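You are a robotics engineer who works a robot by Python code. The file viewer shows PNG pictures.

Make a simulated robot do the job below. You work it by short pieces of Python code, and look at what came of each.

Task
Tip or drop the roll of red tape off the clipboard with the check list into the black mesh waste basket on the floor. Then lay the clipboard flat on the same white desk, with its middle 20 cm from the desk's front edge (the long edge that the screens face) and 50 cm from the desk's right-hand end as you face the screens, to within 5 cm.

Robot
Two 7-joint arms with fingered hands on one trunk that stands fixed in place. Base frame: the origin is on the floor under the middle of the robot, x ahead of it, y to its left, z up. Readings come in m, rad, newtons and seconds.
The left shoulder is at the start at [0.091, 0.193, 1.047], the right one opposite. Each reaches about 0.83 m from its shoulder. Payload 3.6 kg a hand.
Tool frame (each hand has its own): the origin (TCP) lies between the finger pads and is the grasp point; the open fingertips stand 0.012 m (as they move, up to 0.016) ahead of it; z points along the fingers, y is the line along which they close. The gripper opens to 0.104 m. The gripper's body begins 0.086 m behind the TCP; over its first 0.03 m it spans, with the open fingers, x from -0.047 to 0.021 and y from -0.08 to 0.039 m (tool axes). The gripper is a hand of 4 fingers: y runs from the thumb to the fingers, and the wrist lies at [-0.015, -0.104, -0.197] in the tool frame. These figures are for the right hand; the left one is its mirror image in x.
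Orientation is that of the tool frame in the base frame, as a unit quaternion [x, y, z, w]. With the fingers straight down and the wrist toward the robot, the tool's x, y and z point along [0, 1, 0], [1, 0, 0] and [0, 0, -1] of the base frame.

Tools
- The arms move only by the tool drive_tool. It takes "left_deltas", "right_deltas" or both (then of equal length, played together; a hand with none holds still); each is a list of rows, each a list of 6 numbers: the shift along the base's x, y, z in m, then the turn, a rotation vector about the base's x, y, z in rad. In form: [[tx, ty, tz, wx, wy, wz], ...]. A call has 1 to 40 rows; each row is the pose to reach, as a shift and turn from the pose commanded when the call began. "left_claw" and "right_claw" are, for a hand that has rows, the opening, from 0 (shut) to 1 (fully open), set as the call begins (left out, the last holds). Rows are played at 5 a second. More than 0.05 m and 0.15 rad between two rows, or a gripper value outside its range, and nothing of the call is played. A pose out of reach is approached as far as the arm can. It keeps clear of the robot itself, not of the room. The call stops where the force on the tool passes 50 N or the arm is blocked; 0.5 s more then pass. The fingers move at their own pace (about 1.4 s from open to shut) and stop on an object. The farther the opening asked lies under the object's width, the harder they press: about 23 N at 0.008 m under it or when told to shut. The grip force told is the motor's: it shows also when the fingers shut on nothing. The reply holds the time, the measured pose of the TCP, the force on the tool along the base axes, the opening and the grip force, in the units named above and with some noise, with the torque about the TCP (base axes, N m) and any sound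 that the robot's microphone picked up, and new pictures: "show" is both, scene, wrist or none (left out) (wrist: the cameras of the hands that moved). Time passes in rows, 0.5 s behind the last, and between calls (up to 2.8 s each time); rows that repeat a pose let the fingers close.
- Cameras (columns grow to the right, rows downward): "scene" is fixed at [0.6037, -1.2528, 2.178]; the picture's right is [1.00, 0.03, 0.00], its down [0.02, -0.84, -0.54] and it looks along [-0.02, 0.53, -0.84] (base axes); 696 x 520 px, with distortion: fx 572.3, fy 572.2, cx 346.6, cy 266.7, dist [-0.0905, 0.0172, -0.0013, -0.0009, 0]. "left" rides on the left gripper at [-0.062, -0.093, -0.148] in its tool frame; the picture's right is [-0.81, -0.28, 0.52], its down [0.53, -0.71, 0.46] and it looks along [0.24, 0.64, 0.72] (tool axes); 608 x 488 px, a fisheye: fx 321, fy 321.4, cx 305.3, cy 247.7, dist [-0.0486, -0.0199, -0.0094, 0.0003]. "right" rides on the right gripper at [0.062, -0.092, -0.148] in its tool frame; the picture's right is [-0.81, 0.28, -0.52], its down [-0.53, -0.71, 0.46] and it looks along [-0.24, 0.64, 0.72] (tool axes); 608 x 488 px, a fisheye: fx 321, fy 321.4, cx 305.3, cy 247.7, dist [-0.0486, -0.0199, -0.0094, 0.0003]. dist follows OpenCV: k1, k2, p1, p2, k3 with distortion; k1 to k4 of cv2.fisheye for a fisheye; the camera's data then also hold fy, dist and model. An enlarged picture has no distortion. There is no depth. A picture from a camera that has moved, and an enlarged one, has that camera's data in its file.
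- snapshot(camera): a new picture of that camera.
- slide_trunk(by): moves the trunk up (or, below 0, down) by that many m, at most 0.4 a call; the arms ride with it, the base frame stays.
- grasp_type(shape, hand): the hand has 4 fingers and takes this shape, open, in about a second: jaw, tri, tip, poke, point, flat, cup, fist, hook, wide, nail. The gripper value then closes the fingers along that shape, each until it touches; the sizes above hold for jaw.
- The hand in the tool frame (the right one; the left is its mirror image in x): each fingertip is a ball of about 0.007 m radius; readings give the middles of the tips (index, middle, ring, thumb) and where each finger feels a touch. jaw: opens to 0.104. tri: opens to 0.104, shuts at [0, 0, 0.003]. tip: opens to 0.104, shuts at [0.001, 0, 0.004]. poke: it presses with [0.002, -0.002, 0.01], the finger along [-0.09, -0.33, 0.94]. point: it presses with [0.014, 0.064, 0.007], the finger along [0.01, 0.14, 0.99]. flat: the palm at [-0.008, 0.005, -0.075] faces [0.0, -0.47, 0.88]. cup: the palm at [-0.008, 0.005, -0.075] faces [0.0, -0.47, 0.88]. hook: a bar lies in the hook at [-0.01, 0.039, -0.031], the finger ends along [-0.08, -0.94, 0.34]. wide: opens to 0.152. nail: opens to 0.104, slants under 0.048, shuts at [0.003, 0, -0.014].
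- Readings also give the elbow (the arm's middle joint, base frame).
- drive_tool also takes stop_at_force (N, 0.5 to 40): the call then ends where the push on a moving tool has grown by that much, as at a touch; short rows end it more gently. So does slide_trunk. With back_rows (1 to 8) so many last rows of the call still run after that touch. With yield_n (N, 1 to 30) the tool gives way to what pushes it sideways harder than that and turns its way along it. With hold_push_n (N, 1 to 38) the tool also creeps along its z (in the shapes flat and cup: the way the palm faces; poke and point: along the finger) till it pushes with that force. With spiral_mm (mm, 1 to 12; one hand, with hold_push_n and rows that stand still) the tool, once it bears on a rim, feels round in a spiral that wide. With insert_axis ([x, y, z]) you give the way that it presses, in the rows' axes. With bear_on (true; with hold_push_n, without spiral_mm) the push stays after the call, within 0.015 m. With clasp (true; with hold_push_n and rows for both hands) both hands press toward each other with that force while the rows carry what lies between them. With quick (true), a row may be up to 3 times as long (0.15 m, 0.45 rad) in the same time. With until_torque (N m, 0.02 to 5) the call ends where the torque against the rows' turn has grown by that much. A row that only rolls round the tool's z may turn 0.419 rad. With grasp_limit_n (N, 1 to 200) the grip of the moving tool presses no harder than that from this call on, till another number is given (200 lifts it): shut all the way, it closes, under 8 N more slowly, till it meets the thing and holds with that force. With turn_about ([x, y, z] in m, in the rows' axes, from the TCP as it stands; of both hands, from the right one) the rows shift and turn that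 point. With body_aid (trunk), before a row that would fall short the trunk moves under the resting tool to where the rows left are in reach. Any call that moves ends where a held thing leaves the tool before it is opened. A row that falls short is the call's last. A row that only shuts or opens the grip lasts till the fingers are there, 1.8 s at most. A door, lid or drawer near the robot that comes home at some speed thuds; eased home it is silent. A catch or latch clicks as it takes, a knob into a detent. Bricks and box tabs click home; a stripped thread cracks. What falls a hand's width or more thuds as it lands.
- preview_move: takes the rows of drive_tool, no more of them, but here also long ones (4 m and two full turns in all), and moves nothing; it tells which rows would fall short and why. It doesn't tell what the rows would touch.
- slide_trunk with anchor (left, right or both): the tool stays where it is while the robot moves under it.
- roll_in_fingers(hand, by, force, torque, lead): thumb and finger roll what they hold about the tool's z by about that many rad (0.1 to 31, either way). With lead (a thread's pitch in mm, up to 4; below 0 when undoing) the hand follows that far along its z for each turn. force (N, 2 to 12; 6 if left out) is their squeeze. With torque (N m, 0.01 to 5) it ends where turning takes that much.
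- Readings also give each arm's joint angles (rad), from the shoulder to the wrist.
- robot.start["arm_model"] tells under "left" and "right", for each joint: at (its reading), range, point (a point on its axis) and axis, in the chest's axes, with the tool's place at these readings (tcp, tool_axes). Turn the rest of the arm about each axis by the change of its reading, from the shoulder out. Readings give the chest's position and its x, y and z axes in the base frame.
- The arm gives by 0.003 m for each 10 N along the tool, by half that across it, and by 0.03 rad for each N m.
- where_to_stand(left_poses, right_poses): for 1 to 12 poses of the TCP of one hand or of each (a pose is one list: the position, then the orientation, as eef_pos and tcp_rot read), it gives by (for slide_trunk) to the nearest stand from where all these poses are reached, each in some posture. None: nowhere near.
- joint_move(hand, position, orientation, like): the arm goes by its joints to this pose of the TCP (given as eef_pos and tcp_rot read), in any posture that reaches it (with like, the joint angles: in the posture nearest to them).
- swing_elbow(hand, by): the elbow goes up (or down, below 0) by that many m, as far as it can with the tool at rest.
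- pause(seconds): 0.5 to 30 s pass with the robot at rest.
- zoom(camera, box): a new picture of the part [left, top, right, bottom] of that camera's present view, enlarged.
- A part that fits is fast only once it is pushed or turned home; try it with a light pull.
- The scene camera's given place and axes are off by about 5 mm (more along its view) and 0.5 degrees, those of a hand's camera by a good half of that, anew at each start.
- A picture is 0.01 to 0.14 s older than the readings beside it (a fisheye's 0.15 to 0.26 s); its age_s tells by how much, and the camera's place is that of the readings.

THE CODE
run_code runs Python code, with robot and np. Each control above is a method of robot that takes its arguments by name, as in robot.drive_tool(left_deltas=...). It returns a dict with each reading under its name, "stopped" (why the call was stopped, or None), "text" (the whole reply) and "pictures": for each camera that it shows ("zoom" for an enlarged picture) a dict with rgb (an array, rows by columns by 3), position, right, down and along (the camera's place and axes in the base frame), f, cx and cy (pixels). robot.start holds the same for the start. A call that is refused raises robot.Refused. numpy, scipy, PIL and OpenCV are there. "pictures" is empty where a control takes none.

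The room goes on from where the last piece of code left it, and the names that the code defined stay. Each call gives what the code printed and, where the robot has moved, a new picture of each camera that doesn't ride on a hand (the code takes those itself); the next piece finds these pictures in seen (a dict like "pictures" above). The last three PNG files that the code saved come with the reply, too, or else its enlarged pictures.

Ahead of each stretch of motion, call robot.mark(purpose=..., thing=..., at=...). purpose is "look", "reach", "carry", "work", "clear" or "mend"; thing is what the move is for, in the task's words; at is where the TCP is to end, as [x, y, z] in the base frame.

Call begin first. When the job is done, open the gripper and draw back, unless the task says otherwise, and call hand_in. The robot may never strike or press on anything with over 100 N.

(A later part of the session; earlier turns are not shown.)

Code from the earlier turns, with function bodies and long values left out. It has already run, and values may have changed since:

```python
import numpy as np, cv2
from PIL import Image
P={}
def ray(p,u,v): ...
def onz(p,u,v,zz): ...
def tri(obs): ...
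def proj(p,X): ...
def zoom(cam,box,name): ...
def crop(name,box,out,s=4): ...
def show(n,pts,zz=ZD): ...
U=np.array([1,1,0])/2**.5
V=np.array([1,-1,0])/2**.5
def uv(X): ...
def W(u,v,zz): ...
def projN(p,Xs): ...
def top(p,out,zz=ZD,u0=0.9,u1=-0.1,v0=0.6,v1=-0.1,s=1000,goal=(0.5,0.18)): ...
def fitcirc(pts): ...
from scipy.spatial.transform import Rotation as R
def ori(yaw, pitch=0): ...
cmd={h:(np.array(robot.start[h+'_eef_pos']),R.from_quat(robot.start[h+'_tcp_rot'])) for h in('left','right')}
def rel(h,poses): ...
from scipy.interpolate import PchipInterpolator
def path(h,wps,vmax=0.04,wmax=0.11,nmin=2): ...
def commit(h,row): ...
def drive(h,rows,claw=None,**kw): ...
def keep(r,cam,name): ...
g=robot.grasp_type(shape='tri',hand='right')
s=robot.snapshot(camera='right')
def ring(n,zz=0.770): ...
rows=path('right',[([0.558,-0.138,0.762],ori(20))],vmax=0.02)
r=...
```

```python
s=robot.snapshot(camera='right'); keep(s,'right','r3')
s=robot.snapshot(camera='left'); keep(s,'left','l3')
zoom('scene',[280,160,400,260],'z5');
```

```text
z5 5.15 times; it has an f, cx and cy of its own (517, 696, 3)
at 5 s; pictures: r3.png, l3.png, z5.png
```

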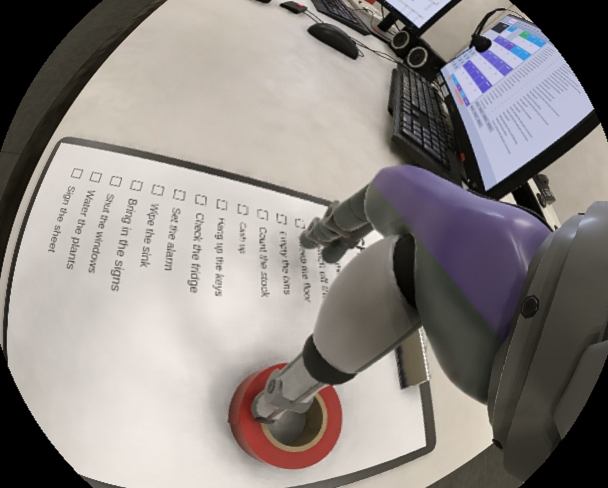

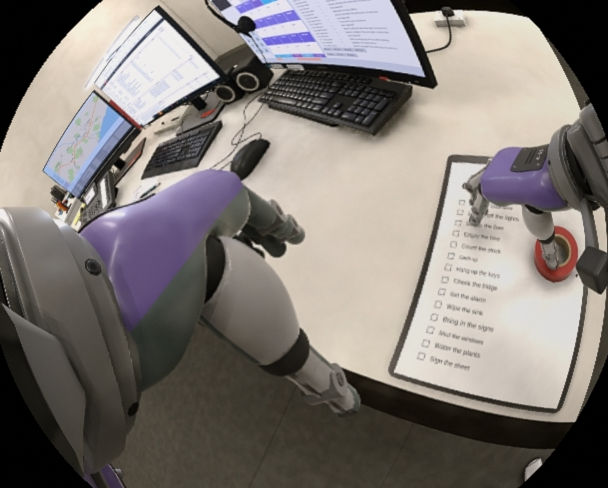

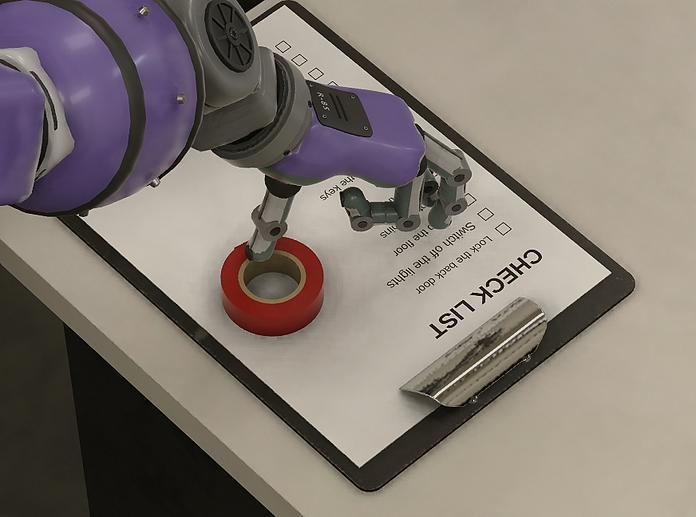

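```python
Rm=R.from_quat(r['right_tcp_rot']); print('touch',np.array(r['right_eef_pos'])+Rm.apply([-0.0015,-0.0578,0.0069]))
def ring(n,zz,uc,vc):
    top(P[n],'/tmp/tmp.png',zz=zz,u0=uc+.05,u1=uc-.05,v0=vc+.05,v1=vc-.05,s=4000,goal=None); return np.array(Image.open('/tmp/tmp.png'))[:400,:400]
t=onz(P['z5'],272,274,0.769); print(t,uv(t))
Image.fromarray(np.hstack([ring('z5',0.770,0.09,0.18),ring('l3',0.765,0.09,0.18),ring('r3',0.765,0.09,0.18)])).save('c2.png')
print(cmd['right'][0])
```

```text
touch [ 0.5043 -0.1553  0.7642]
[ 0.5066 -0.1654  0.769 ] [0.0907 0.176  0.769 ]
[ 0.558 -0.138  0.762]
at 5 s; pictures: tmp.png, c2.png
```

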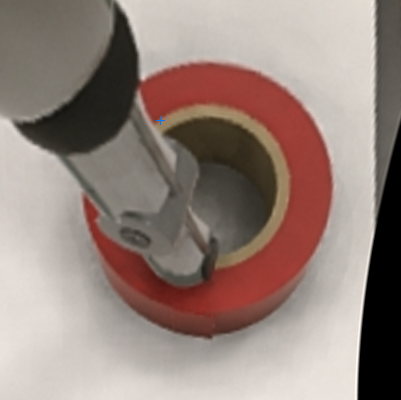

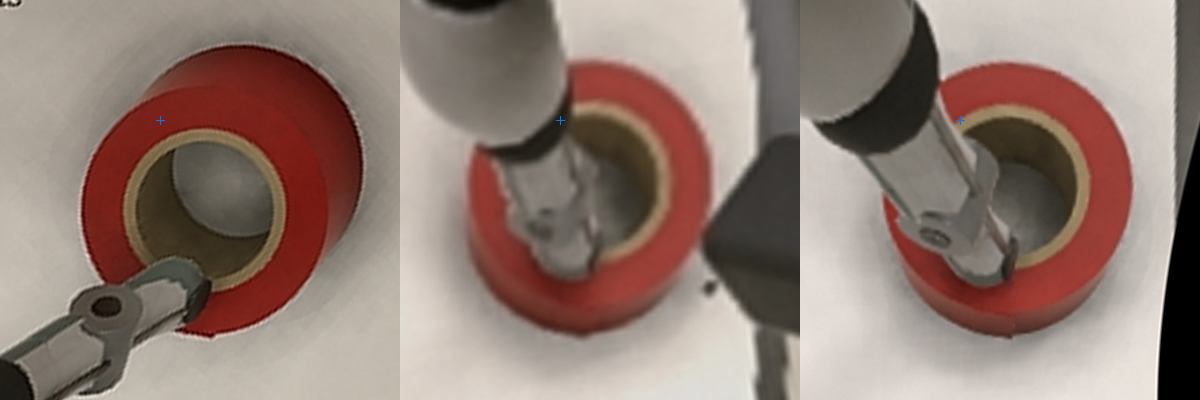

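```python
T=W(0.0885,0.181,0.760); print(T)
robot.mark(purpose='mend',thing='roll of red tape',at=[float(T[0]),float(T[1]),0.792])
rows=path('right',[([0.558,-0.138,0.783],ori(20)),([0.540,-0.150,0.797],ori(19)),([T[0],T[1],0.792],ori(15))],vmax=0.022)
print(np.array(rows))
r=drive('right',rows)
s=robot.snapshot(camera='right'); keep(s,'right','r4')
zoom('scene',[280,160,400,260],'z6');
Image.fromarray(np.hstack([ring('z6',0.770,0.09,0.18),ring('r4',0.765,0.09,0.18)])).save('c2.png')
```

```text
[ 0.5086 -0.1704  0.76  ]
[[ 0.      0.      0.0039  0.      0.      0.    ]
 [ 0.      0.      0.0154  0.      0.      0.    ]
 [-0.0066 -0.0044  0.0303  0.      0.     -0.0056]
 [-0.0218 -0.0145  0.035   0.      0.     -0.0228]
 [-0.037  -0.0244  0.0338  0.      0.     -0.0543]
 [-0.0464 -0.0305  0.0312  0.      0.     -0.0788]
 [-0.0494 -0.0324  0.03    0.      0.     -0.0873]]
stopped: None
time: 6.8
right_eef_pos: [0.509, -0.1709, 0.7929]
right_tcp_rot: [0.609, 0.793, 0.0, 0.001]
right_contact_force: [-0.2, -0.4, 0.1]
right_wrist_torque: [0.01, -0.02, 0.0]
right_finger_gap: 0.0961
right_finger_force: 0.0
right_shape: tri
right_fingertips: [[0.0093, 0.0538, 0.0039], [-0.0097, 0.054, 0.0027], [-0.0257, -0.0072, -0.055], [-0.0003, -0.0551, 0.0024]]
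right_joint angles: [-0.469, 2.196, 0.787, 2.196, 0.869, -0.789, 1.309]
right_elbow: [0.277, -0.434, 1.1158]
right joints allow a turn about the tool's z of: [1.571, -0.349]
trunk travel left (down, up): [-0.275, 0.261]
chest position: [0.0749, 0.0007, 1.0565]
z6 5.15 times; it has an f, cx and cy of its own (517, 696, 3)
at 7 s; pictures: scene, z6.png, tmp.png, c2.png
```

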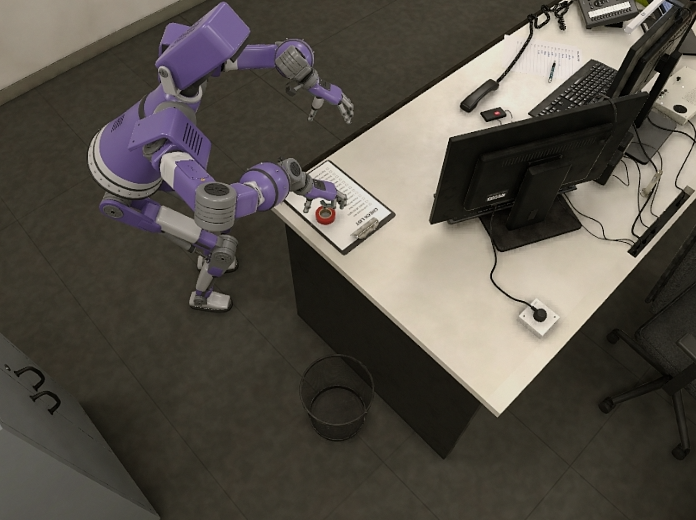

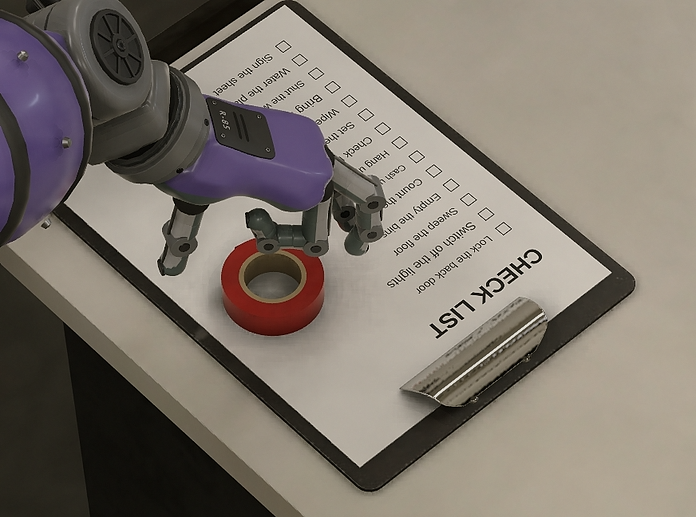

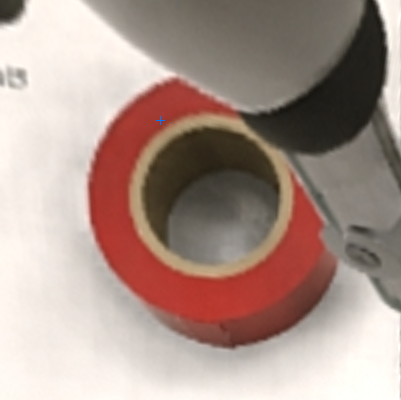

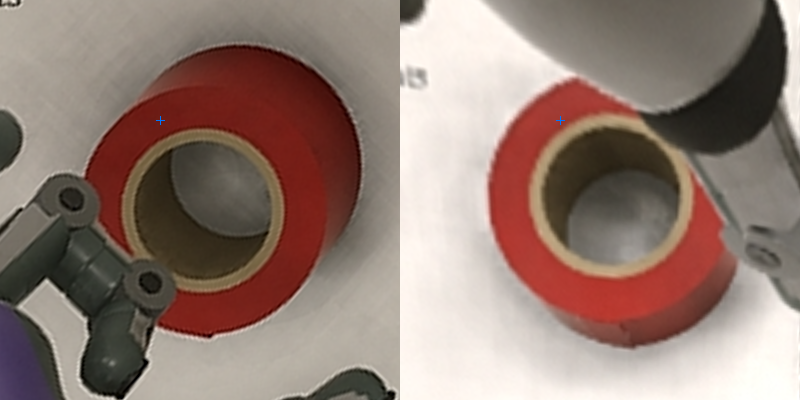

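```python
T=W(0.088,0.181,0.760)
robot.mark(purpose='reach',thing='roll of red tape',at=[float(x) for x in T])
rows=path('right',[(T,ori(15))],vmax=0.02)
r=drive('right',rows,stop_at_force=4)
if not r['stopped'] and abs(r['right_contact_force'][2])<4:
    r=drive('right',[[0]*6],claw=0.4,grasp_limit_n=14,show='wrist'); keep(r,'right','r5')
    zoom('scene',[280,160,400,260],'z7');
```

```text
stopped: None
time: 8.7
right_eef_pos: [0.5082, -0.1711, 0.7612]
right_tcp_rot: [0.609, 0.793, 0.0, 0.001]
right_contact_force: [1.7, 0.9, -0.1]
right_wrist_torque: [0.0, -0.03, 0.04]
right_finger_gap: 0.0961
right_finger_force: 0.0
right_shape: tri
right_fingertips: [[0.0093, 0.0538, 0.0039], [-0.0097, 0.054, 0.0027], [-0.0257, -0.0072, -0.055], [-0.0003, -0.0551, 0.0024]]
right_joint angles: [-0.571, 2.211, 0.789, 2.171, 0.744, -0.775, 1.384]
right_elbow: [0.2875, -0.4317, 1.1038]
right joints allow a turn about the tool's z of: [1.571, -0.524]
trunk travel left (down, up): [-0.275, 0.261]
chest position: [0.0749, 0.0006, 1.0565]
stopped: None
time: 10.0
right_eef_pos: [0.5083, -0.1712, 0.7613]
right_tcp_rot: [0.609, 0.793, 0.0, 0.001]
right_contact_force: [-0.2, -0.9, 0.4]
right_mean force: [-0.29, -0.16, -0.07]
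right_wrist_torque: [-0.01, -0.01, -0.01]
right_finger_gap: 0.0552
right_finger_force: 13.6
right_shape: tri
right_fingertips: [[0.0094, 0.0334, 0.0046], [-0.0087, 0.0333, 0.0039], [-0.0258, -0.0064, -0.057], [0.0016, -0.0364, 0.0028]]
right_touch: [[0.0074, 0.0282, 0.0043], [-0.0073, 0.0293, 0.0043], -, [-0.0006, -0.0309, 0.0027]]
right_joint angles: [-0.571, 2.211, 0.787, 2.171, 0.744, -0.775, 1.384]
right_elbow: [0.2875, -0.4317, 1.1038]
right joints allow a turn about the tool's z of: [1.571, -0.524]
trunk travel left (down, up): [-0.275, 0.261]
chest position: [0.075, 0.0007, 1.0565]
z7 5.15 times; it has an f, cx and cy of its own (517, 696, 3)
at 10 s; pictures: scene, r5.png, z7.png
```

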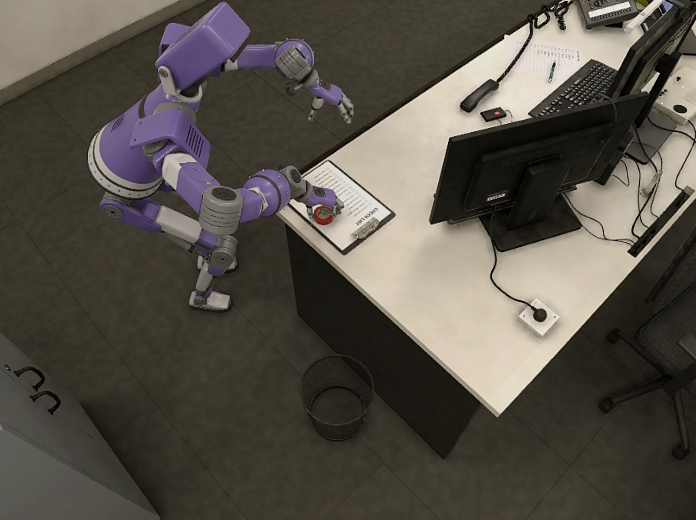

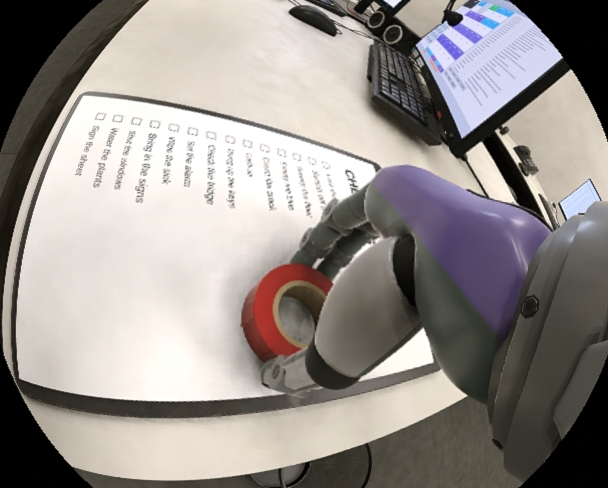

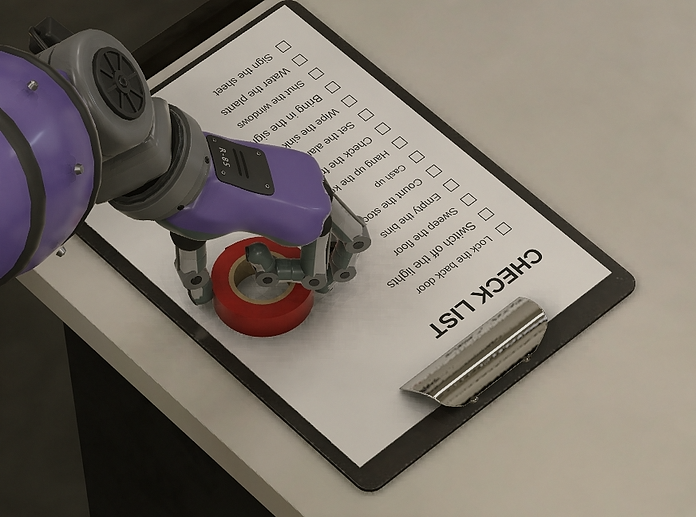

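```python
wp=[([0.508,-0.178,0.797],ori(14)),([0.505,-0.27,0.832],ori(5)),([0.51,-0.44,0.80],ori(-12)),([0.54,-0.543,0.67],ori(-23)),([0.549,-0.554,0.51],ori(-27))]
rows=path('right',wp,vmax=0.042); print(len(rows))
pv=robot.preview_move(right_deltas=rows); print(pv['text'])
if pv['text'].startswith('every row'):
    robot.mark(purpose='carry',thing='roll of red tape',at=[0.549,-0.554,0.51])
    r=drive('right',rows)
    s=robot.snapshot(camera='right'); keep(s,'right','r6')
    zoom('scene',[250,290,430,460],'zb2');
```

```text
18
right hand would fall short: row 16, 17, 18 (row 16: joint 1 at its end (1 is at the shoulder); short by 0.017 m and 0.0 rad; another posture of the arm reaches the last pose; with body_aid the robot looks for a place from which the rows are in reach)
right fingertips at the last pose, as now bent (base frame): [[0.584, -0.561, 0.507], [0.576, -0.576, 0.507], [0.532, -0.572, 0.568], [0.518, -0.536, 0.508]]
at 10 s; pictures: scene
```

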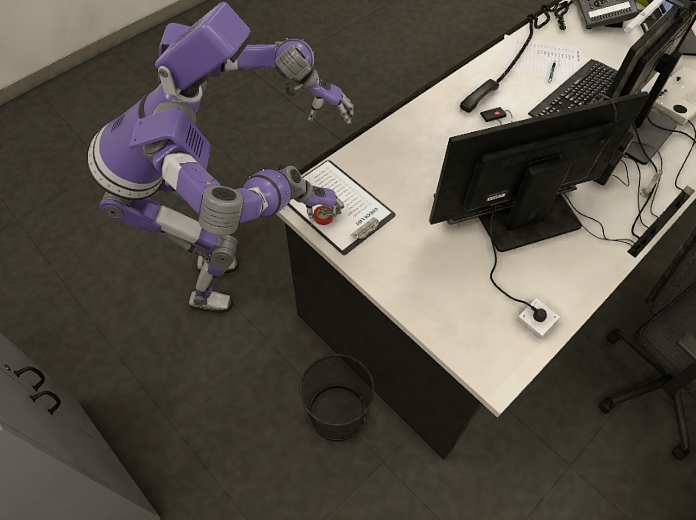

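```python
for yaw,pit,zz in [(-27,0,0.56),(-40,0,0.52),(-27,15,0.53),(-40,15,0.53),(-10,0,0.54),(-35,25,0.54),(-45,0,0.50)]:
    wp=[([0.508,-0.178,0.797],ori(14)),([0.505,-0.27,0.832],ori(5)),([0.51,-0.44,0.80],ori(yaw*0.45,pit*0.4)),([0.54,-0.543,0.67],ori(yaw*0.85,pit*0.8)),([0.549,-0.554,zz],ori(yaw,pit))]
    rows=path('right',wp,vmax=0.042)
    pv=robot.preview_move(right_deltas=rows); print(yaw,pit,zz,len(rows),pv['text'].split('\n')[0])
```

```text
-27 0 0.56 17 every row is in reach
-40 0 0.52 18 right hand would fall short: row 17, 18 (row 17: joint 1 at its end (1 is at the shoulder); short by 0.011 m and 0.0 rad; another posture of the arm reaches the last pose; with body_aid the robot looks for a place from which the rows are in reach)
-27 15 0.53 18 every row is in reach
-40 15 0.53 18 right hand would fall short: row 17, 18 (row 17: joint 1, 7 at its end (1 is at the shoulder); short by 0.007 m and 0.0 rad; another posture of the arm reaches the last pose; with body_aid the robot looks for a place from which the rows are in reach)
-10 0 0.54 18 right hand would fall short: row 17, 18 (row 17: joint 1 at its end (1 is at the shoulder); short by 0.013 m and 0.0 rad; another posture of the arm reaches the last pose; with body_aid the robot looks for a place from which the rows are in reach)
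-35 25 0.54 18 every row is in reach
-45 0 0.5 19 right hand would fall short: row 17, 18, 19 (row 17: joint 1 at its end (1 is at the shoulder); short by 0.006 m and 0.0 rad; another posture of the arm reaches the last pose; with body_aid the robot looks for a place from which the rows are in reach)
at 10 s; pictures: scene
```

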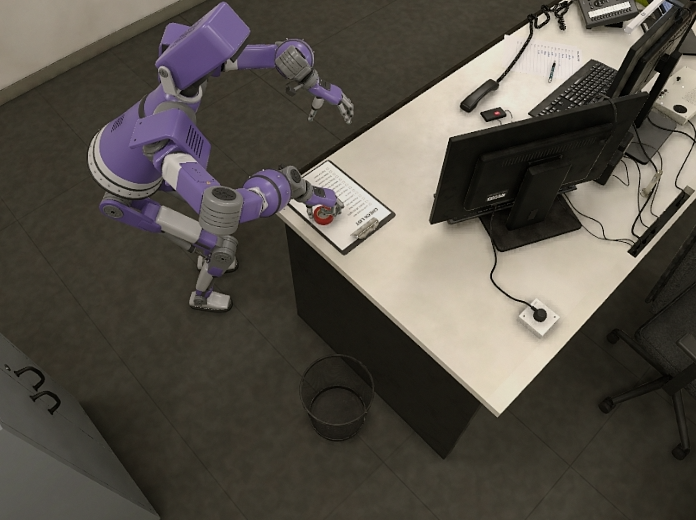

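```python
yaw,pit,zz=-27,0,0.56
wp=[([0.508,-0.178,0.797],ori(14)),([0.505,-0.27,0.832],ori(5)),([0.51,-0.44,0.80],ori(yaw*0.45)),([0.54,-0.543,0.67],ori(yaw*0.85)),([0.549,-0.554,zz],ori(yaw))]
rows=path('right',wp,vmax=0.042)
robot.mark(purpose='carry',thing='roll of red tape',at=[0.549,-0.554,zz])
r=drive('right',rows)
s=robot.snapshot(camera='right'); P['r6']=s['pictures']['right']
zoom('scene',[250,290,430,460],'zb2')
def overlay(n,out):
    im=P[n]['rgb'].copy()
    for a in np.linspace(0,2*np.pi,40):
        q=proj(P[n],[0.551+0.13*np.cos(a),-0.553+0.13*np.sin(a),0.28]); cv2.circle(im,tuple(int(round(x)) for x in q),1,(0,255,0),-1)
    Image.fromarray(im).save(out)
overlay('r6','r6.png'); overlay('zb2','zb2.png')
```

```text
stopped: None
time: 14.7
right_eef_pos: [0.5498, -0.5541, 0.5616]
right_tcp_rot: [0.852, 0.523, 0.0, 0.002]
right_contact_force: [0.6, -0.5, -1.3]
right_wrist_torque: [0.01, -0.03, -0.02]
right_finger_gap: 0.0517
right_finger_force: 14.3
right_shape: tri
right_fingertips: [[0.0089, 0.0317, 0.0041], [-0.0088, 0.0331, 0.0037], [-0.0255, -0.0054, -0.0652], [0.0007, -0.0351, 0.0029]]
right_touch: [[0.0081, 0.0279, 0.0034], [-0.0081, 0.0285, 0.0043], -, [-0.0006, -0.03, 0.0029]]
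right_joint angles: [-1.18, 2.232, 0.564, 0.906, 0.504, -0.051, 2.014]
right_elbow: [0.2823, -0.4313, 0.9771]
right joints allow a turn about the tool's z of: [0.349, 0.0]
trunk travel left (down, up): [-0.275, 0.261]
chest position: [0.0731, -0.0, 1.0598]
zb2 2.99 times; it has an f, cx and cy of its own (517, 696, 3)
at 15 s; pictures: scene, r6.png, zb2.png
```

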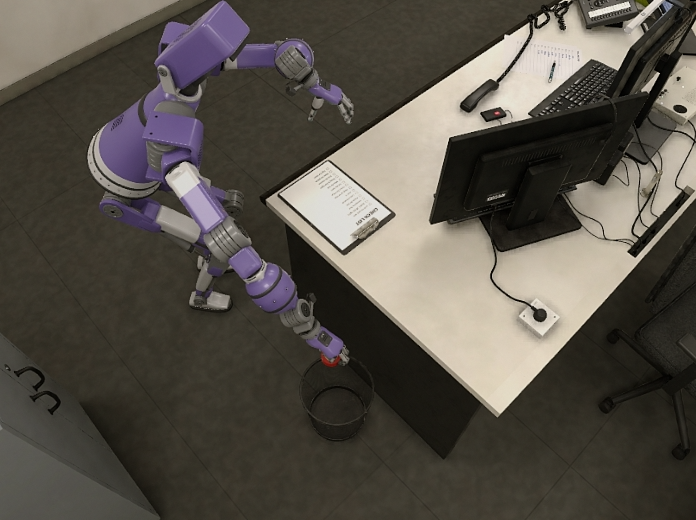

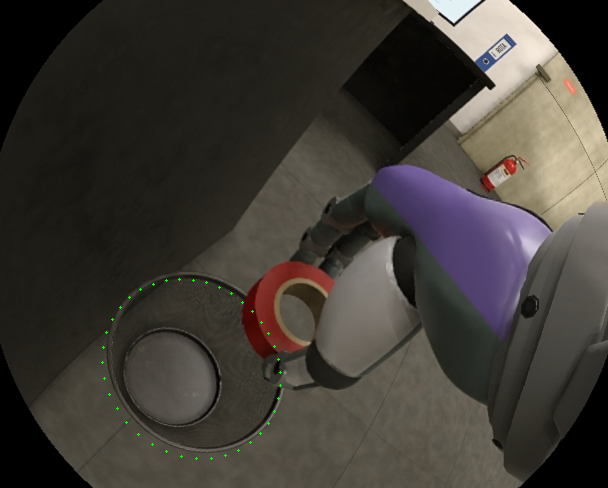

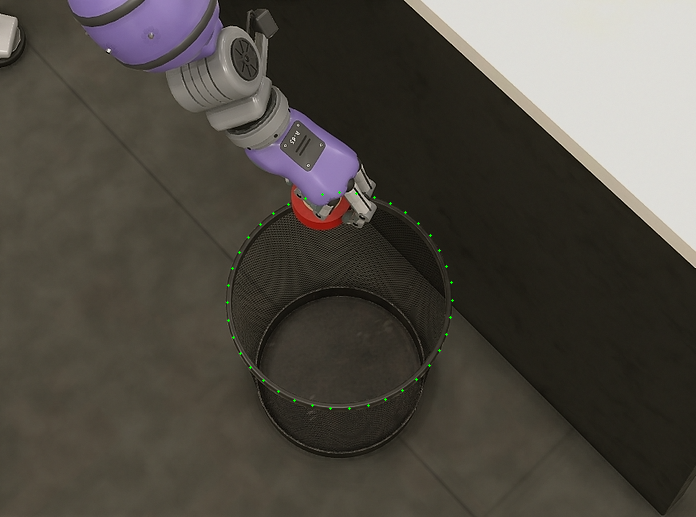

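```python
robot.mark(purpose='clear',thing='roll of red tape',at=[0.549,-0.554,0.56])
r=drive('right',[[0]*6],claw=0.9)
s=robot.snapshot(camera='right'); keep(s,'right','r7')
zoom('scene',[270,330,410,460],'zb3');
zoom('scene',[255,150,405,262],'z8');
```

```text
stopped: None
time: 16.3
right_eef_pos: [0.5493, -0.5537, 0.5621]
right_tcp_rot: [0.853, 0.523, 0.001, 0.0]
right_contact_force: [0.1, -0.4, 1.2]
right_mean force: [-0.09, -0.03, -0.03]
right_wrist_torque: [-0.05, 0.01, 0.01]
right_finger_gap: 0.094
right_finger_force: 0.1
right_shape: tri
right_fingertips: [[0.0089, 0.0535, 0.0038], [-0.0091, 0.0534, 0.0033], [-0.0247, -0.0066, -0.0556], [-0.0003, -0.0548, 0.0027]]
right_joint angles: [-1.157, 2.243, 0.51, 0.913, 0.145, -0.038, 2.412]
right_elbow: [0.2874, -0.4294, 0.979]
right joints allow a turn about the tool's z of: [0.349, 0.0]
trunk travel left (down, up): [-0.276, 0.26]
chest position: [0.0748, 0.0, 1.0597]
heard: thud
zb3 3.90 times; it has an f, cx and cy of its own (517, 696, 3)
z8 4.59 times; it has an f, cx and cy of its own (517, 696, 3)
at 16 s; pictures: scene, r7.png, zb3.png, z8.png
```

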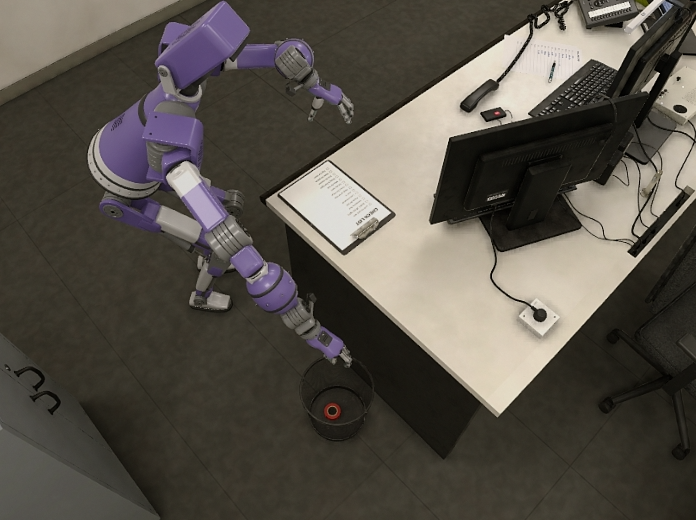

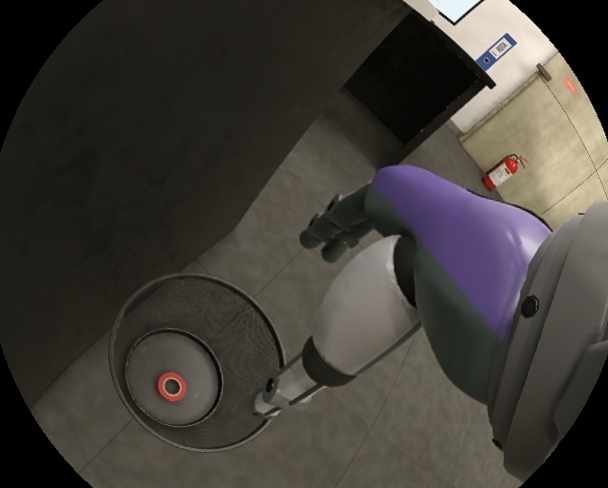

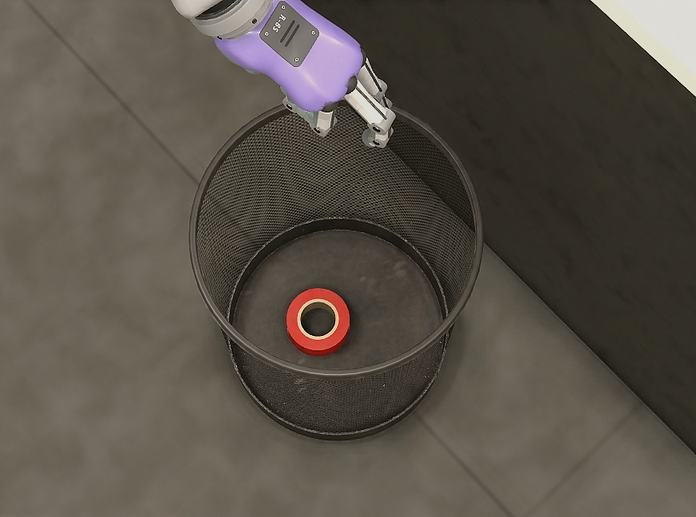

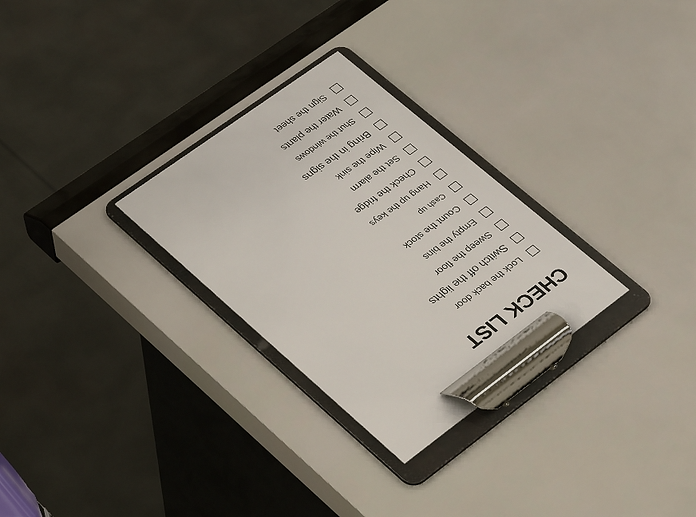

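```python
rowsR=path('right',[([0.50,-0.54,0.68],ori(-22)),([0.41,-0.47,0.80],ori(-12))],vmax=0.042)
print(len(rowsR),robot.preview_move(right_deltas=rowsR)['text'].split('\n')[0])
cs=[uv(onz(P['z8'],u,v,0.745)) for u,v in [(341,43),(102,209),(656,301),(413,489)]]
print(np.array(cs),np.mean(cs,0),'desk corner',uv(onz(P['z8'],52,229,0.741)))
for yaw in (0,10,-10):
  for (u,v) in ((0.125,0.145),(0.115,0.15)):
    o=ori(yaw,0.7)
    wp=[(W(u+0.03,v-0.03,0.84),o),(W(u,v,0.775),o),(W(u,v,0.754),o)]+[(W(u+0.352*t,v+0.015*t,0.754),o) for t in np.linspace(0.1,1.06,10)]+[(W(u+0.33,v-0.02,0.83),o)]
    pv=robot.preview_move(left_deltas=rel('left',wp)); print(yaw,u,v,pv['text'].split('\n')[0])
```

```text
10 every row is in reach
[[ 0.2643 -0.0005  0.745 ]
 [ 0.037   0.      0.745 ]
 [ 0.261   0.3229  0.745 ]
 [ 0.0345  0.321   0.745 ]] [0.1492 0.1609 0.745 ] desk corner [ 0.0019 -0.013   0.741 ]
0 0.125 0.145 every row is in reach
0 0.115 0.15 every row is in reach
10 0.125 0.145 every row is in reach
10 0.115 0.15 every row is in reach
-10 0.125 0.145 every row is in reach
-10 0.115 0.15 every row is in reach
at 16 s; pictures: scene
```

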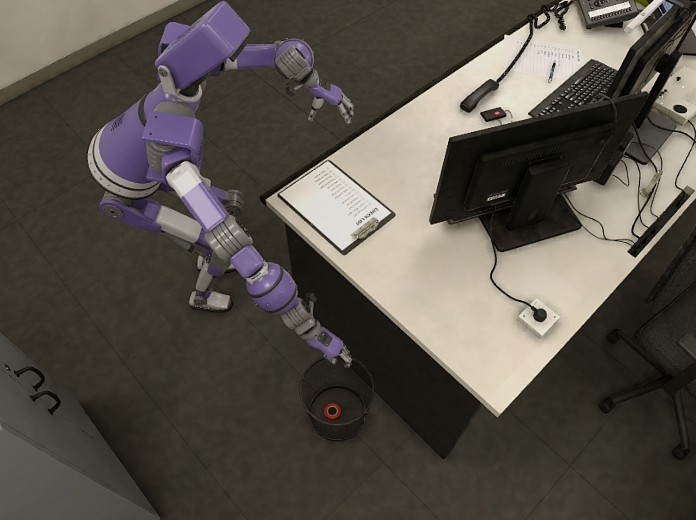

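```python
robot.mark(purpose='clear',thing='roll of red tape',at=[0.41,-0.47,0.80])
r=drive('right',rowsR)
oL=ori(-5,0.7); u0_,v0_=0.125,0.14
robot.mark(purpose='reach',thing='clipboard with the check list',at=[float(x) for x in W(u0_,v0_,0.755)])
rows=path('left',[(W(u0_+0.03,v0_-0.03,0.845),ori(-4,0.5)),(W(u0_,v0_,0.773),oL)],vmax=0.04)
r=drive('left',rows)
s=robot.snapshot(camera='left'); keep(s,'left','l4')
```

```text
stopped: None
time: 18.8
right_eef_pos: [0.4102, -0.4701, 0.8008]
right_tcp_rot: [0.778, 0.628, -0.001, 0.0]
right_contact_force: [-0.9, -0.3, 0.3]
right_wrist_torque: [-0.02, -0.01, 0.03]
right_finger_gap: 0.094
right_finger_force: 0.1
right_shape: tri
right_fingertips: [[0.0089, 0.0535, 0.0038], [-0.0091, 0.0534, 0.0033], [-0.0258, -0.0064, -0.055], [-0.0003, -0.0548, 0.0027]]
right_joint angles: [0.476, 2.297, -0.723, 2.108, 0.009, -0.154, 2.258]
right_elbow: [0.1392, -0.4405, 1.2321]
right joints allow a turn about the tool's z of: [3.142, -6.283]
trunk travel left (down, up): [-0.276, 0.26]
chest position: [0.0749, 0.0001, 1.0598]
stopped: None
time: 20.9
left_eef_pos: [0.507, -0.1143, 0.7759]
left_tcp_rot: [0.737, 0.675, 0.005, 0.003]
left_contact_force: [-1.1, 0.1, 0.1]
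left_wrist_torque: [-0.04, 0.06, 0.0]
left_finger_gap: 0.1037
left_finger_force: 0.2
left_shape: jaw
left_fingertips: [[-0.0061, 0.0583, 0.0029], [0.0106, 0.0586, 0.004], [0.0281, 0.06, 0.0], [0.0001, -0.0589, 0.0023]]
left_joint angles: [1.857, 0.11, -1.484, 1.761, 0.599, -1.634, 1.473]
left_elbow: [0.3834, 0.1965, 0.9493]
left joints allow a turn about the tool's z of: [2.793, -1.571]
trunk travel left (down, up): [-0.276, 0.26]
chest position: [0.0746, -0.0004, 1.0609]
at 21 s; pictures: scene, l4.png
```

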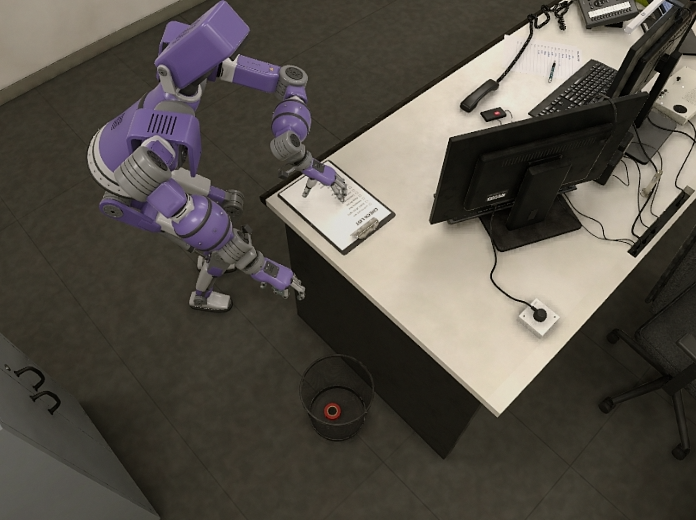

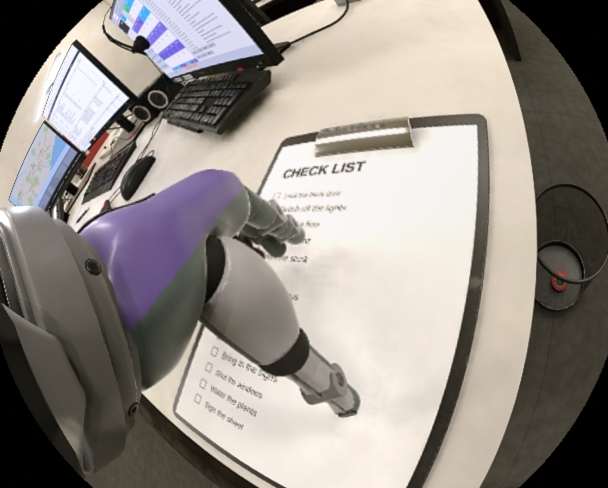

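```python
rows=[[0,0,-d,0,0,0] for d in (0.005,0.010,0.014,0.017,0.020,0.023,0.026)]
r=drive('left',rows,stop_at_force=4)
s=robot.snapshot(camera='left'); P['l5']=s['pictures']['left']
top(P['l5'],'t2.png',zz=0.744,u0=0.7,u1=-0.1,v0=0.5,v1=-0.1,s=1100,goal=(0.5,0.185))
```

```text
stopped: stopped in row 7 (left hand): the force on the tool changed by as much as was asked; the commanded pose now lies on the row's line, as far along as the tool got
time: 22.8
left_eef_pos: [0.5057, -0.1149, 0.7558]
left_tcp_rot: [0.737, 0.675, 0.007, 0.006]
left_contact_force: [0.0, -0.1, 0.6]
left_wrist_torque: [-0.01, -0.04, 0.04]
left_finger_gap: 0.1039
left_finger_force: 0.0
left_shape: jaw
left_fingertips: [[-0.0061, 0.0583, 0.0029], [0.0106, 0.0586, 0.004], [0.0281, 0.06, 0.0], [0.0001, -0.0589, 0.0023]]
left_touch: [-, [0.0068, 0.0615, 0.0126], -, -]
left_joint angles: [1.838, 0.112, -1.525, 1.744, 0.565, -1.593, 1.496]
left_elbow: [0.3814, 0.2003, 0.94]
left joints allow a turn about the tool's z of: [2.793, -1.571]
trunk travel left (down, up): [-0.277, 0.26]
chest position: [0.0746, -0.0002, 1.0604]
stopped in row 7 (left hand): the force on the tool changed by as much as was asked; the commanded pose now lies on the row's line, as far along as the tool got
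at 23 s; pictures: scene, t2.png
```

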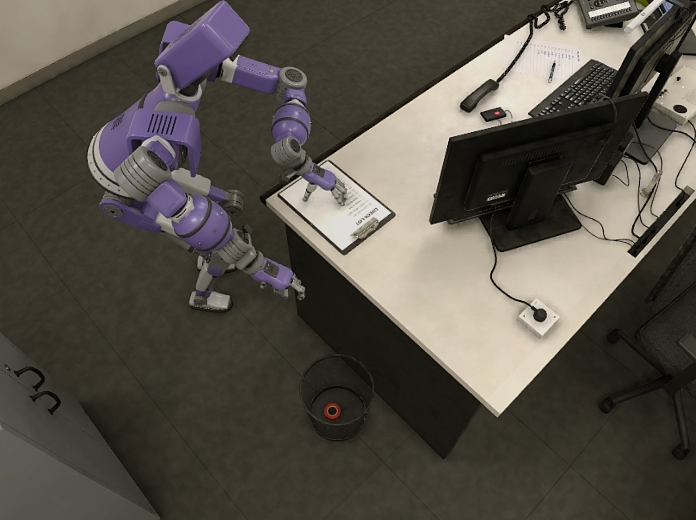

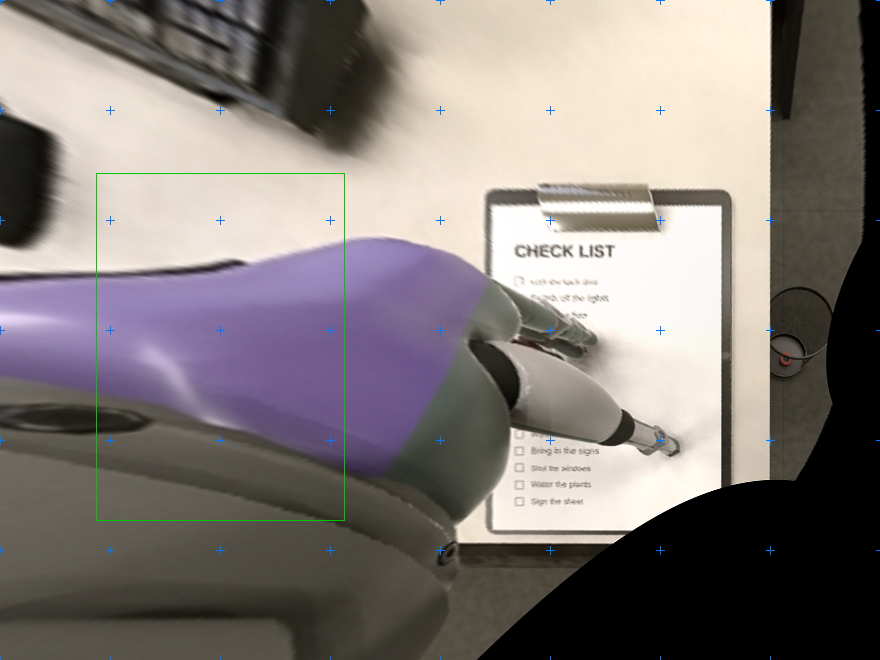

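```python
pS=cmd['left'][0].copy()
goalTCP=pS+0.353*U+0.012*V
robot.mark(purpose='carry',thing='clipboard with the check list',at=[float(x) for x in goalTCP])
rows=[[0]*6]*2+path('left',[(pS+0.16*U+0.005*V,cmd['left'][1])],vmax=0.02)
r=drive('left',rows,hold_push_n=9,bear_on=True)
s=robot.snapshot(camera='left'); P['l6']=s['pictures']['left']
top(P['l6'],'t2.png',zz=0.744,u0=0.7,u1=-0.1,v0=0.5,v1=-0.1,s=1100,goal=(0.5,0.185))
zoom('scene',[255,90,475,262],'z9');
```

```text
stopped: None
time: 25.9
left_eef_pos: [0.6212, -0.0054, 0.7504]
left_tcp_rot: [0.737, 0.676, 0.001, 0.004]
left_contact_force: [-2.4, -2.6, 8.0]
left_still pressing with: 9
left_wrist_torque: [0.02, 0.41, 0.15]
left_finger_gap: 0.1031
left_finger_force: 0.1
left_shape: jaw
left_fingertips: [[-0.0054, 0.0585, 0.003], [0.0111, 0.0583, 0.003], [0.0281, 0.06, 0.0], [-0.0004, -0.0622, 0.0011]]
left_touch: [-, [0.0098, 0.062, 0.0113], -, [-0.0017, -0.0614, 0.0057]]
left_joint angles: [1.852, 0.347, -1.426, 1.532, 0.668, -1.286, 1.157]
left_elbow: [0.3797, 0.2712, 0.9526]
left joints allow a turn about the tool's z of: [1.745, -1.571]
trunk travel left (down, up): [-0.277, 0.26]
chest position: [0.0741, -0.0005, 1.0605]
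z9 2.97 times; it has an f, cx and cy of its own (517, 696, 3)
at 26 s; pictures: scene, t2.png, z9.png
```

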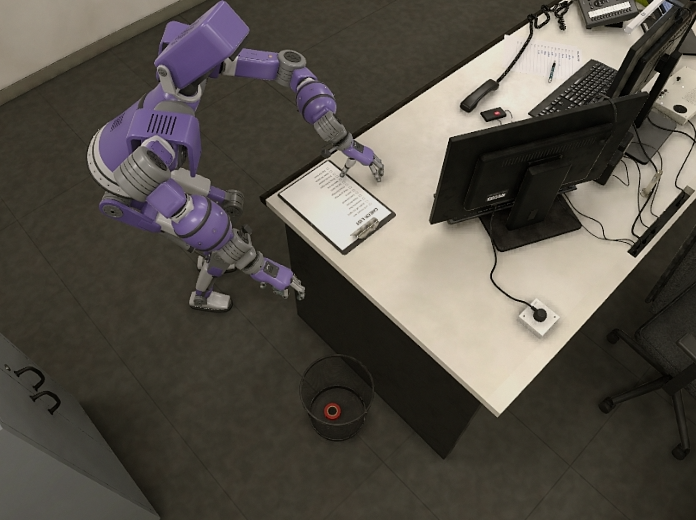

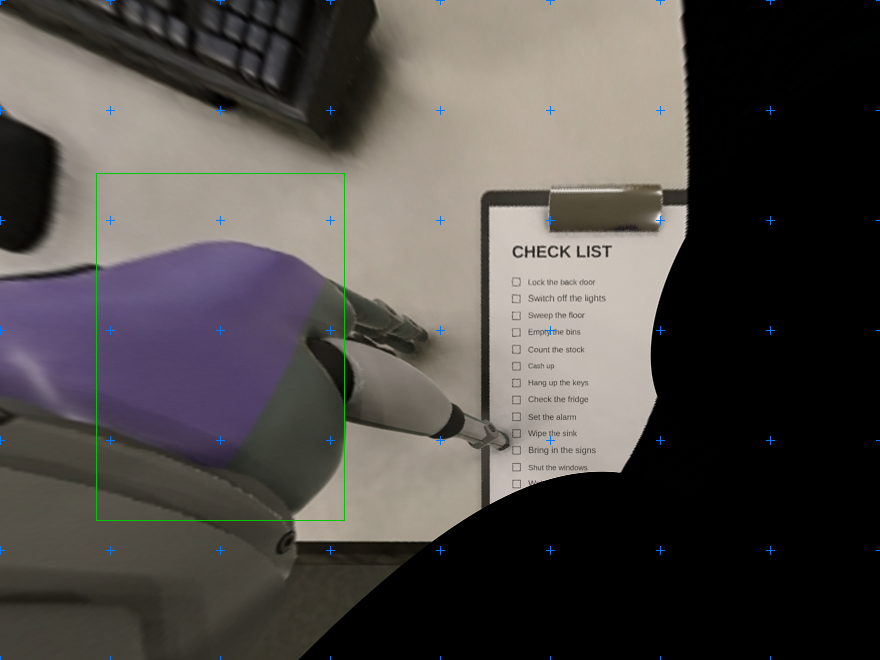

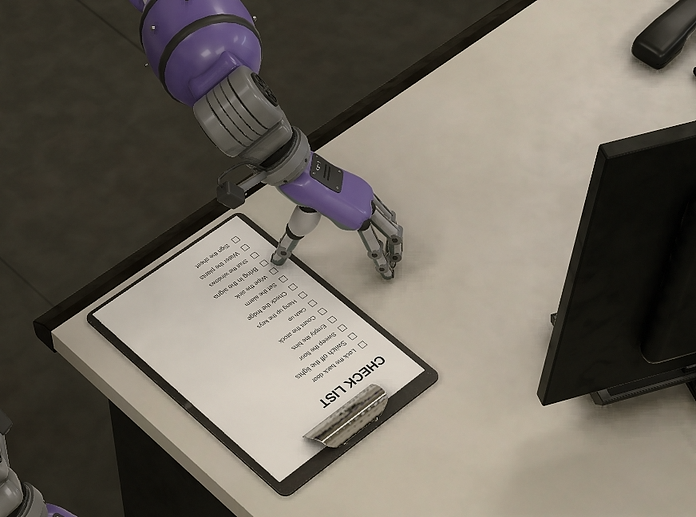

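```python
cs=[uv(onz(P['z9'],u,v,0.745)) for u,v in [(238,210),(85,316),(442,377),(284,499)]]
print(np.array(cs),np.mean(cs,0))
oP=ori(-49.5,2.4)
p=cmd['left'][0]
H=W(0.015,0.18,0.772)
wp=[(p+[0,0,0.022],cmd['left'][1]),(W(0.24,0.15,0.795),ori(-12,1)),(W(0.08,0.175,0.795),ori(-42,2.1)),(H,oP)]
rows=path('left',wp,vmax=0.04,wmax=0.12); print(len(rows))
full=wp+[(W(0.015,0.18,0.75),oP)]+[(W(0.015+0.385*t,0.18+0.012*t,0.75),oP) for t in np.linspace(0.1,1,10)]+[(W(0.33,0.12,0.85),oP)]
pv=robot.preview_move(left_deltas=rel('left',full)); print(pv['text'])
if pv['text'].startswith('every row'):
    robot.mark(purpose='mend',thing='clipboard with the check list',at=[float(x) for x in H])
    r=drive('left',rows)
    g=robot.grasp_type(shape='tri',hand='left'); print(g['left_fingertips'],g['left_eef_pos'],g['left_tcp_rot'],oP.as_quat())
    s=robot.snapshot(camera='left'); P['l7']=s['pictures']['left']
    top(P['l7'],'t2.png',zz=0.742,u0=0.4,u1=-0.1,v0=0.4,v1=-0.05,s=1600,goal=None)
    zoom('scene',[255,150,405,262],'z10');
```

```text
[[ 0.265  -0.0013  0.745 ]
 [ 0.0399 -0.0011  0.745 ]
 [ 0.2617  0.3228  0.745 ]
 [ 0.034   0.3206  0.745 ]] [0.1501 0.1602 0.745 ]
11
every row is in reach
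left fingertips at the last pose, as now bent (base frame): [[0.672, -0.005, 0.846], [0.685, 0.006, 0.846], [0.698, 0.017, 0.849], [0.597, 0.091, 0.842]]
stopped: None
time: 28.6
left_eef_pos: [0.4593, -0.2215, 0.7673]
left_tcp_rot: [0.939, 0.344, 0.011, 0.022]
left_contact_force: [-0.3, 0.2, -1.1]
left_wrist_torque: [-0.03, -0.01, 0.02]
left_finger_gap: 0.0983
left_finger_force: 0.1
left_shape: jaw
left_fingertips: [[-0.0054, 0.0585, 0.003], [0.0111, 0.0589, 0.003], [0.0281, 0.06, 0.0], [0.0003, -0.0588, 0.0008]]
left_joint angles: [1.861, 0.0, -1.524, 1.653, 0.737, -1.155, 0.857]
left_elbow: [0.3895, 0.1636, 0.9463]
left joints allow a turn about the tool's z of: [1.745, -1.222]
trunk travel left (down, up): [-0.277, 0.26]
chest position: [0.0742, 0.0, 1.0591]
[[-0.0088, 0.0581, 0.0027], [0.0087, 0.0591, 0.0038], [0.0245, -0.0065, -0.0507], [0.0003, -0.0588, 0.0008]] [0.4592, -0.2215, 0.7676] [0.939, 0.344, 0.01, 0.022] [0.938  0.346  0.0072 0.0196]
z10 4.59 times; it has an f, cx and cy of its own (517, 696, 3)
at 30 s; pictures: scene, t2.png, z10.png
```

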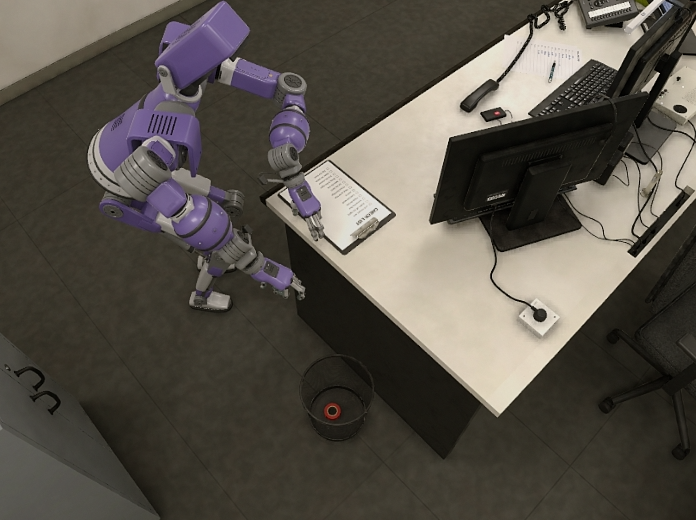

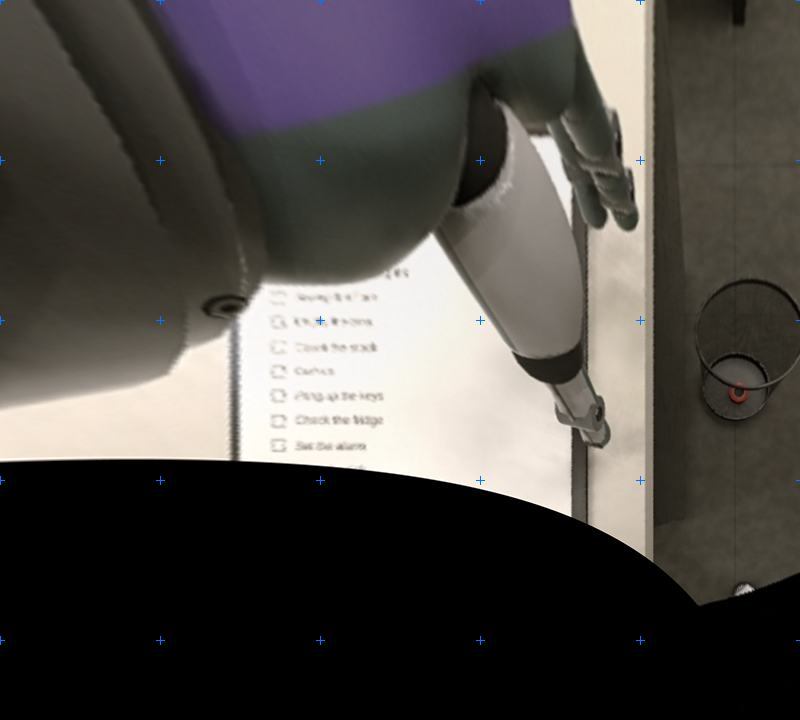

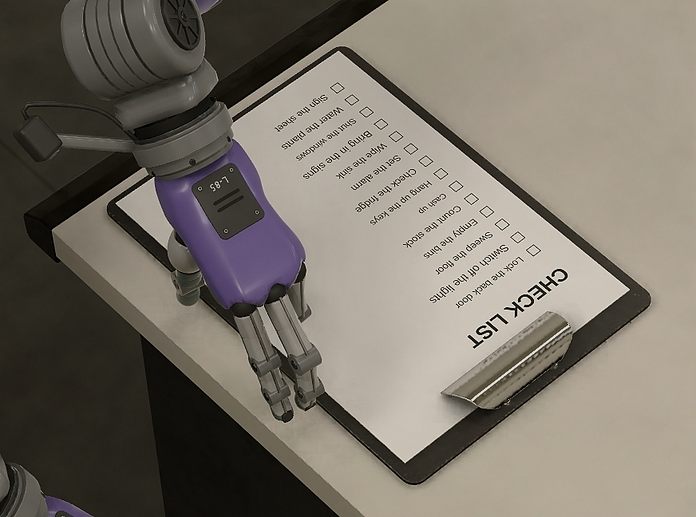

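```python
cmd['left']=(np.array(g['left_eef_pos']),R.from_quat(g['left_tcp_rot']))
robot.mark(purpose='reach',thing='clipboard with the check list',at=[float(x) for x in W(0.015,0.181,0.749)])
rows=[[*map(float,-0.0025*U*min(1,d/0.01)+[0,0,-d]),0,0,0] for d in (0.005,0.010,0.013,0.016,0.019,0.022)]
r=drive('left',rows,stop_at_force=3)
pS=cmd['left'][0].copy(); print(uv(pS))
if r['stopped'] and pS[2]<0.7525:
    robot.mark(purpose='carry',thing='clipboard with the check list',at=[float(x) for x in W(0.377,0.193,0.749)])
    ds=[0,0,0.004,0.009,0.015,0.023,0.034,0.048,0.064,0.080,0.096,0.110,0.121,0.128,0.130]
    rows=[[*map(float,d*U+d*0.03*V),0,0,0] for d in ds]
    r=drive('left',rows,hold_push_n=5,bear_on=True)
    s=robot.snapshot(camera='left'); P['l8']=s['pictures']['left']
    top(P['l8'],'t2.png',zz=0.742,u0=0.7,u1=-0.1,v0=0.5,v1=-0.1,s=1100,goal=(0.5,0.185))
    zoom('scene',[255,90,475,262],'z11');
```

```text
stopped: stopped in row 6 (left hand): the force on the tool changed by as much as was asked; the commanded pose now lies on the row's line, as far along as the tool got
time: 32.5
left_eef_pos: [0.4557, -0.2244, 0.7507]
left_tcp_rot: [0.939, 0.344, 0.01, 0.022]
left_contact_force: [0.3, 0.3, 1.8]
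left_wrist_torque: [0.09, 0.06, -0.01]
left_finger_gap: 0.0954
left_finger_force: 0.1
left_shape: tri
left_fingertips: [[-0.0088, 0.0581, 0.0027], [0.0087, 0.0591, 0.0038], [0.0244, -0.0074, -0.0545], [-0.0008, -0.06, 0.0015]]
left_touch: [-, -, -, [-0.0009, -0.0602, 0.0073]]
left_joint angles: [1.827, -0.007, -1.541, 1.634, 0.703, -1.138, 0.86]
left_elbow: [0.3829, 0.1628, 0.9369]
left joints allow a turn about the tool's z of: [1.745, -1.222]
trunk travel left (down, up): [-0.276, 0.261]
chest position: [0.0741, 0.0001, 1.0591]
stopped in row 6 (left hand): the force on the tool changed by as much as was asked; the commanded pose now lies on the row's line, as far along as the tool got
[0.0129 0.1818 0.7507]
stopped: None
time: 36.1
left_eef_pos: [0.5487, -0.1367, 0.752]
left_tcp_rot: [0.938, 0.346, 0.008, 0.02]
left_contact_force: [-1.5, -2.6, 5.2]
left_still pressing with: 5
left_wrist_torque: [0.23, 0.24, 0.07]
left_finger_gap: 0.0937
left_finger_force: 0.1
left_shape: tri
left_fingertips: [[-0.0088, 0.0581, 0.0027], [0.0079, 0.059, 0.0034], [0.0244, -0.0074, -0.0545], [-0.0012, -0.0556, 0.0016]]
left_touch: [-, [0.0121, 0.0624, 0.0114], -, [-0.004, -0.0614, 0.0074]]
left_joint angles: [1.857, 0.213, -1.471, 1.538, 0.911, -0.972, 0.541]
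left_elbow: [0.3837, 0.2302, 0.9507]
left joints allow a turn about the tool's z of: [1.396, -1.92]
trunk travel left (down, up): [-0.276, 0.261]
chest position: [0.0737, -0.0001, 1.0591]
z11 2.97 times; it has an f, cx and cy of its own (517, 696, 3)
at 37 s; pictures: scene, t2.png, z11.png
```

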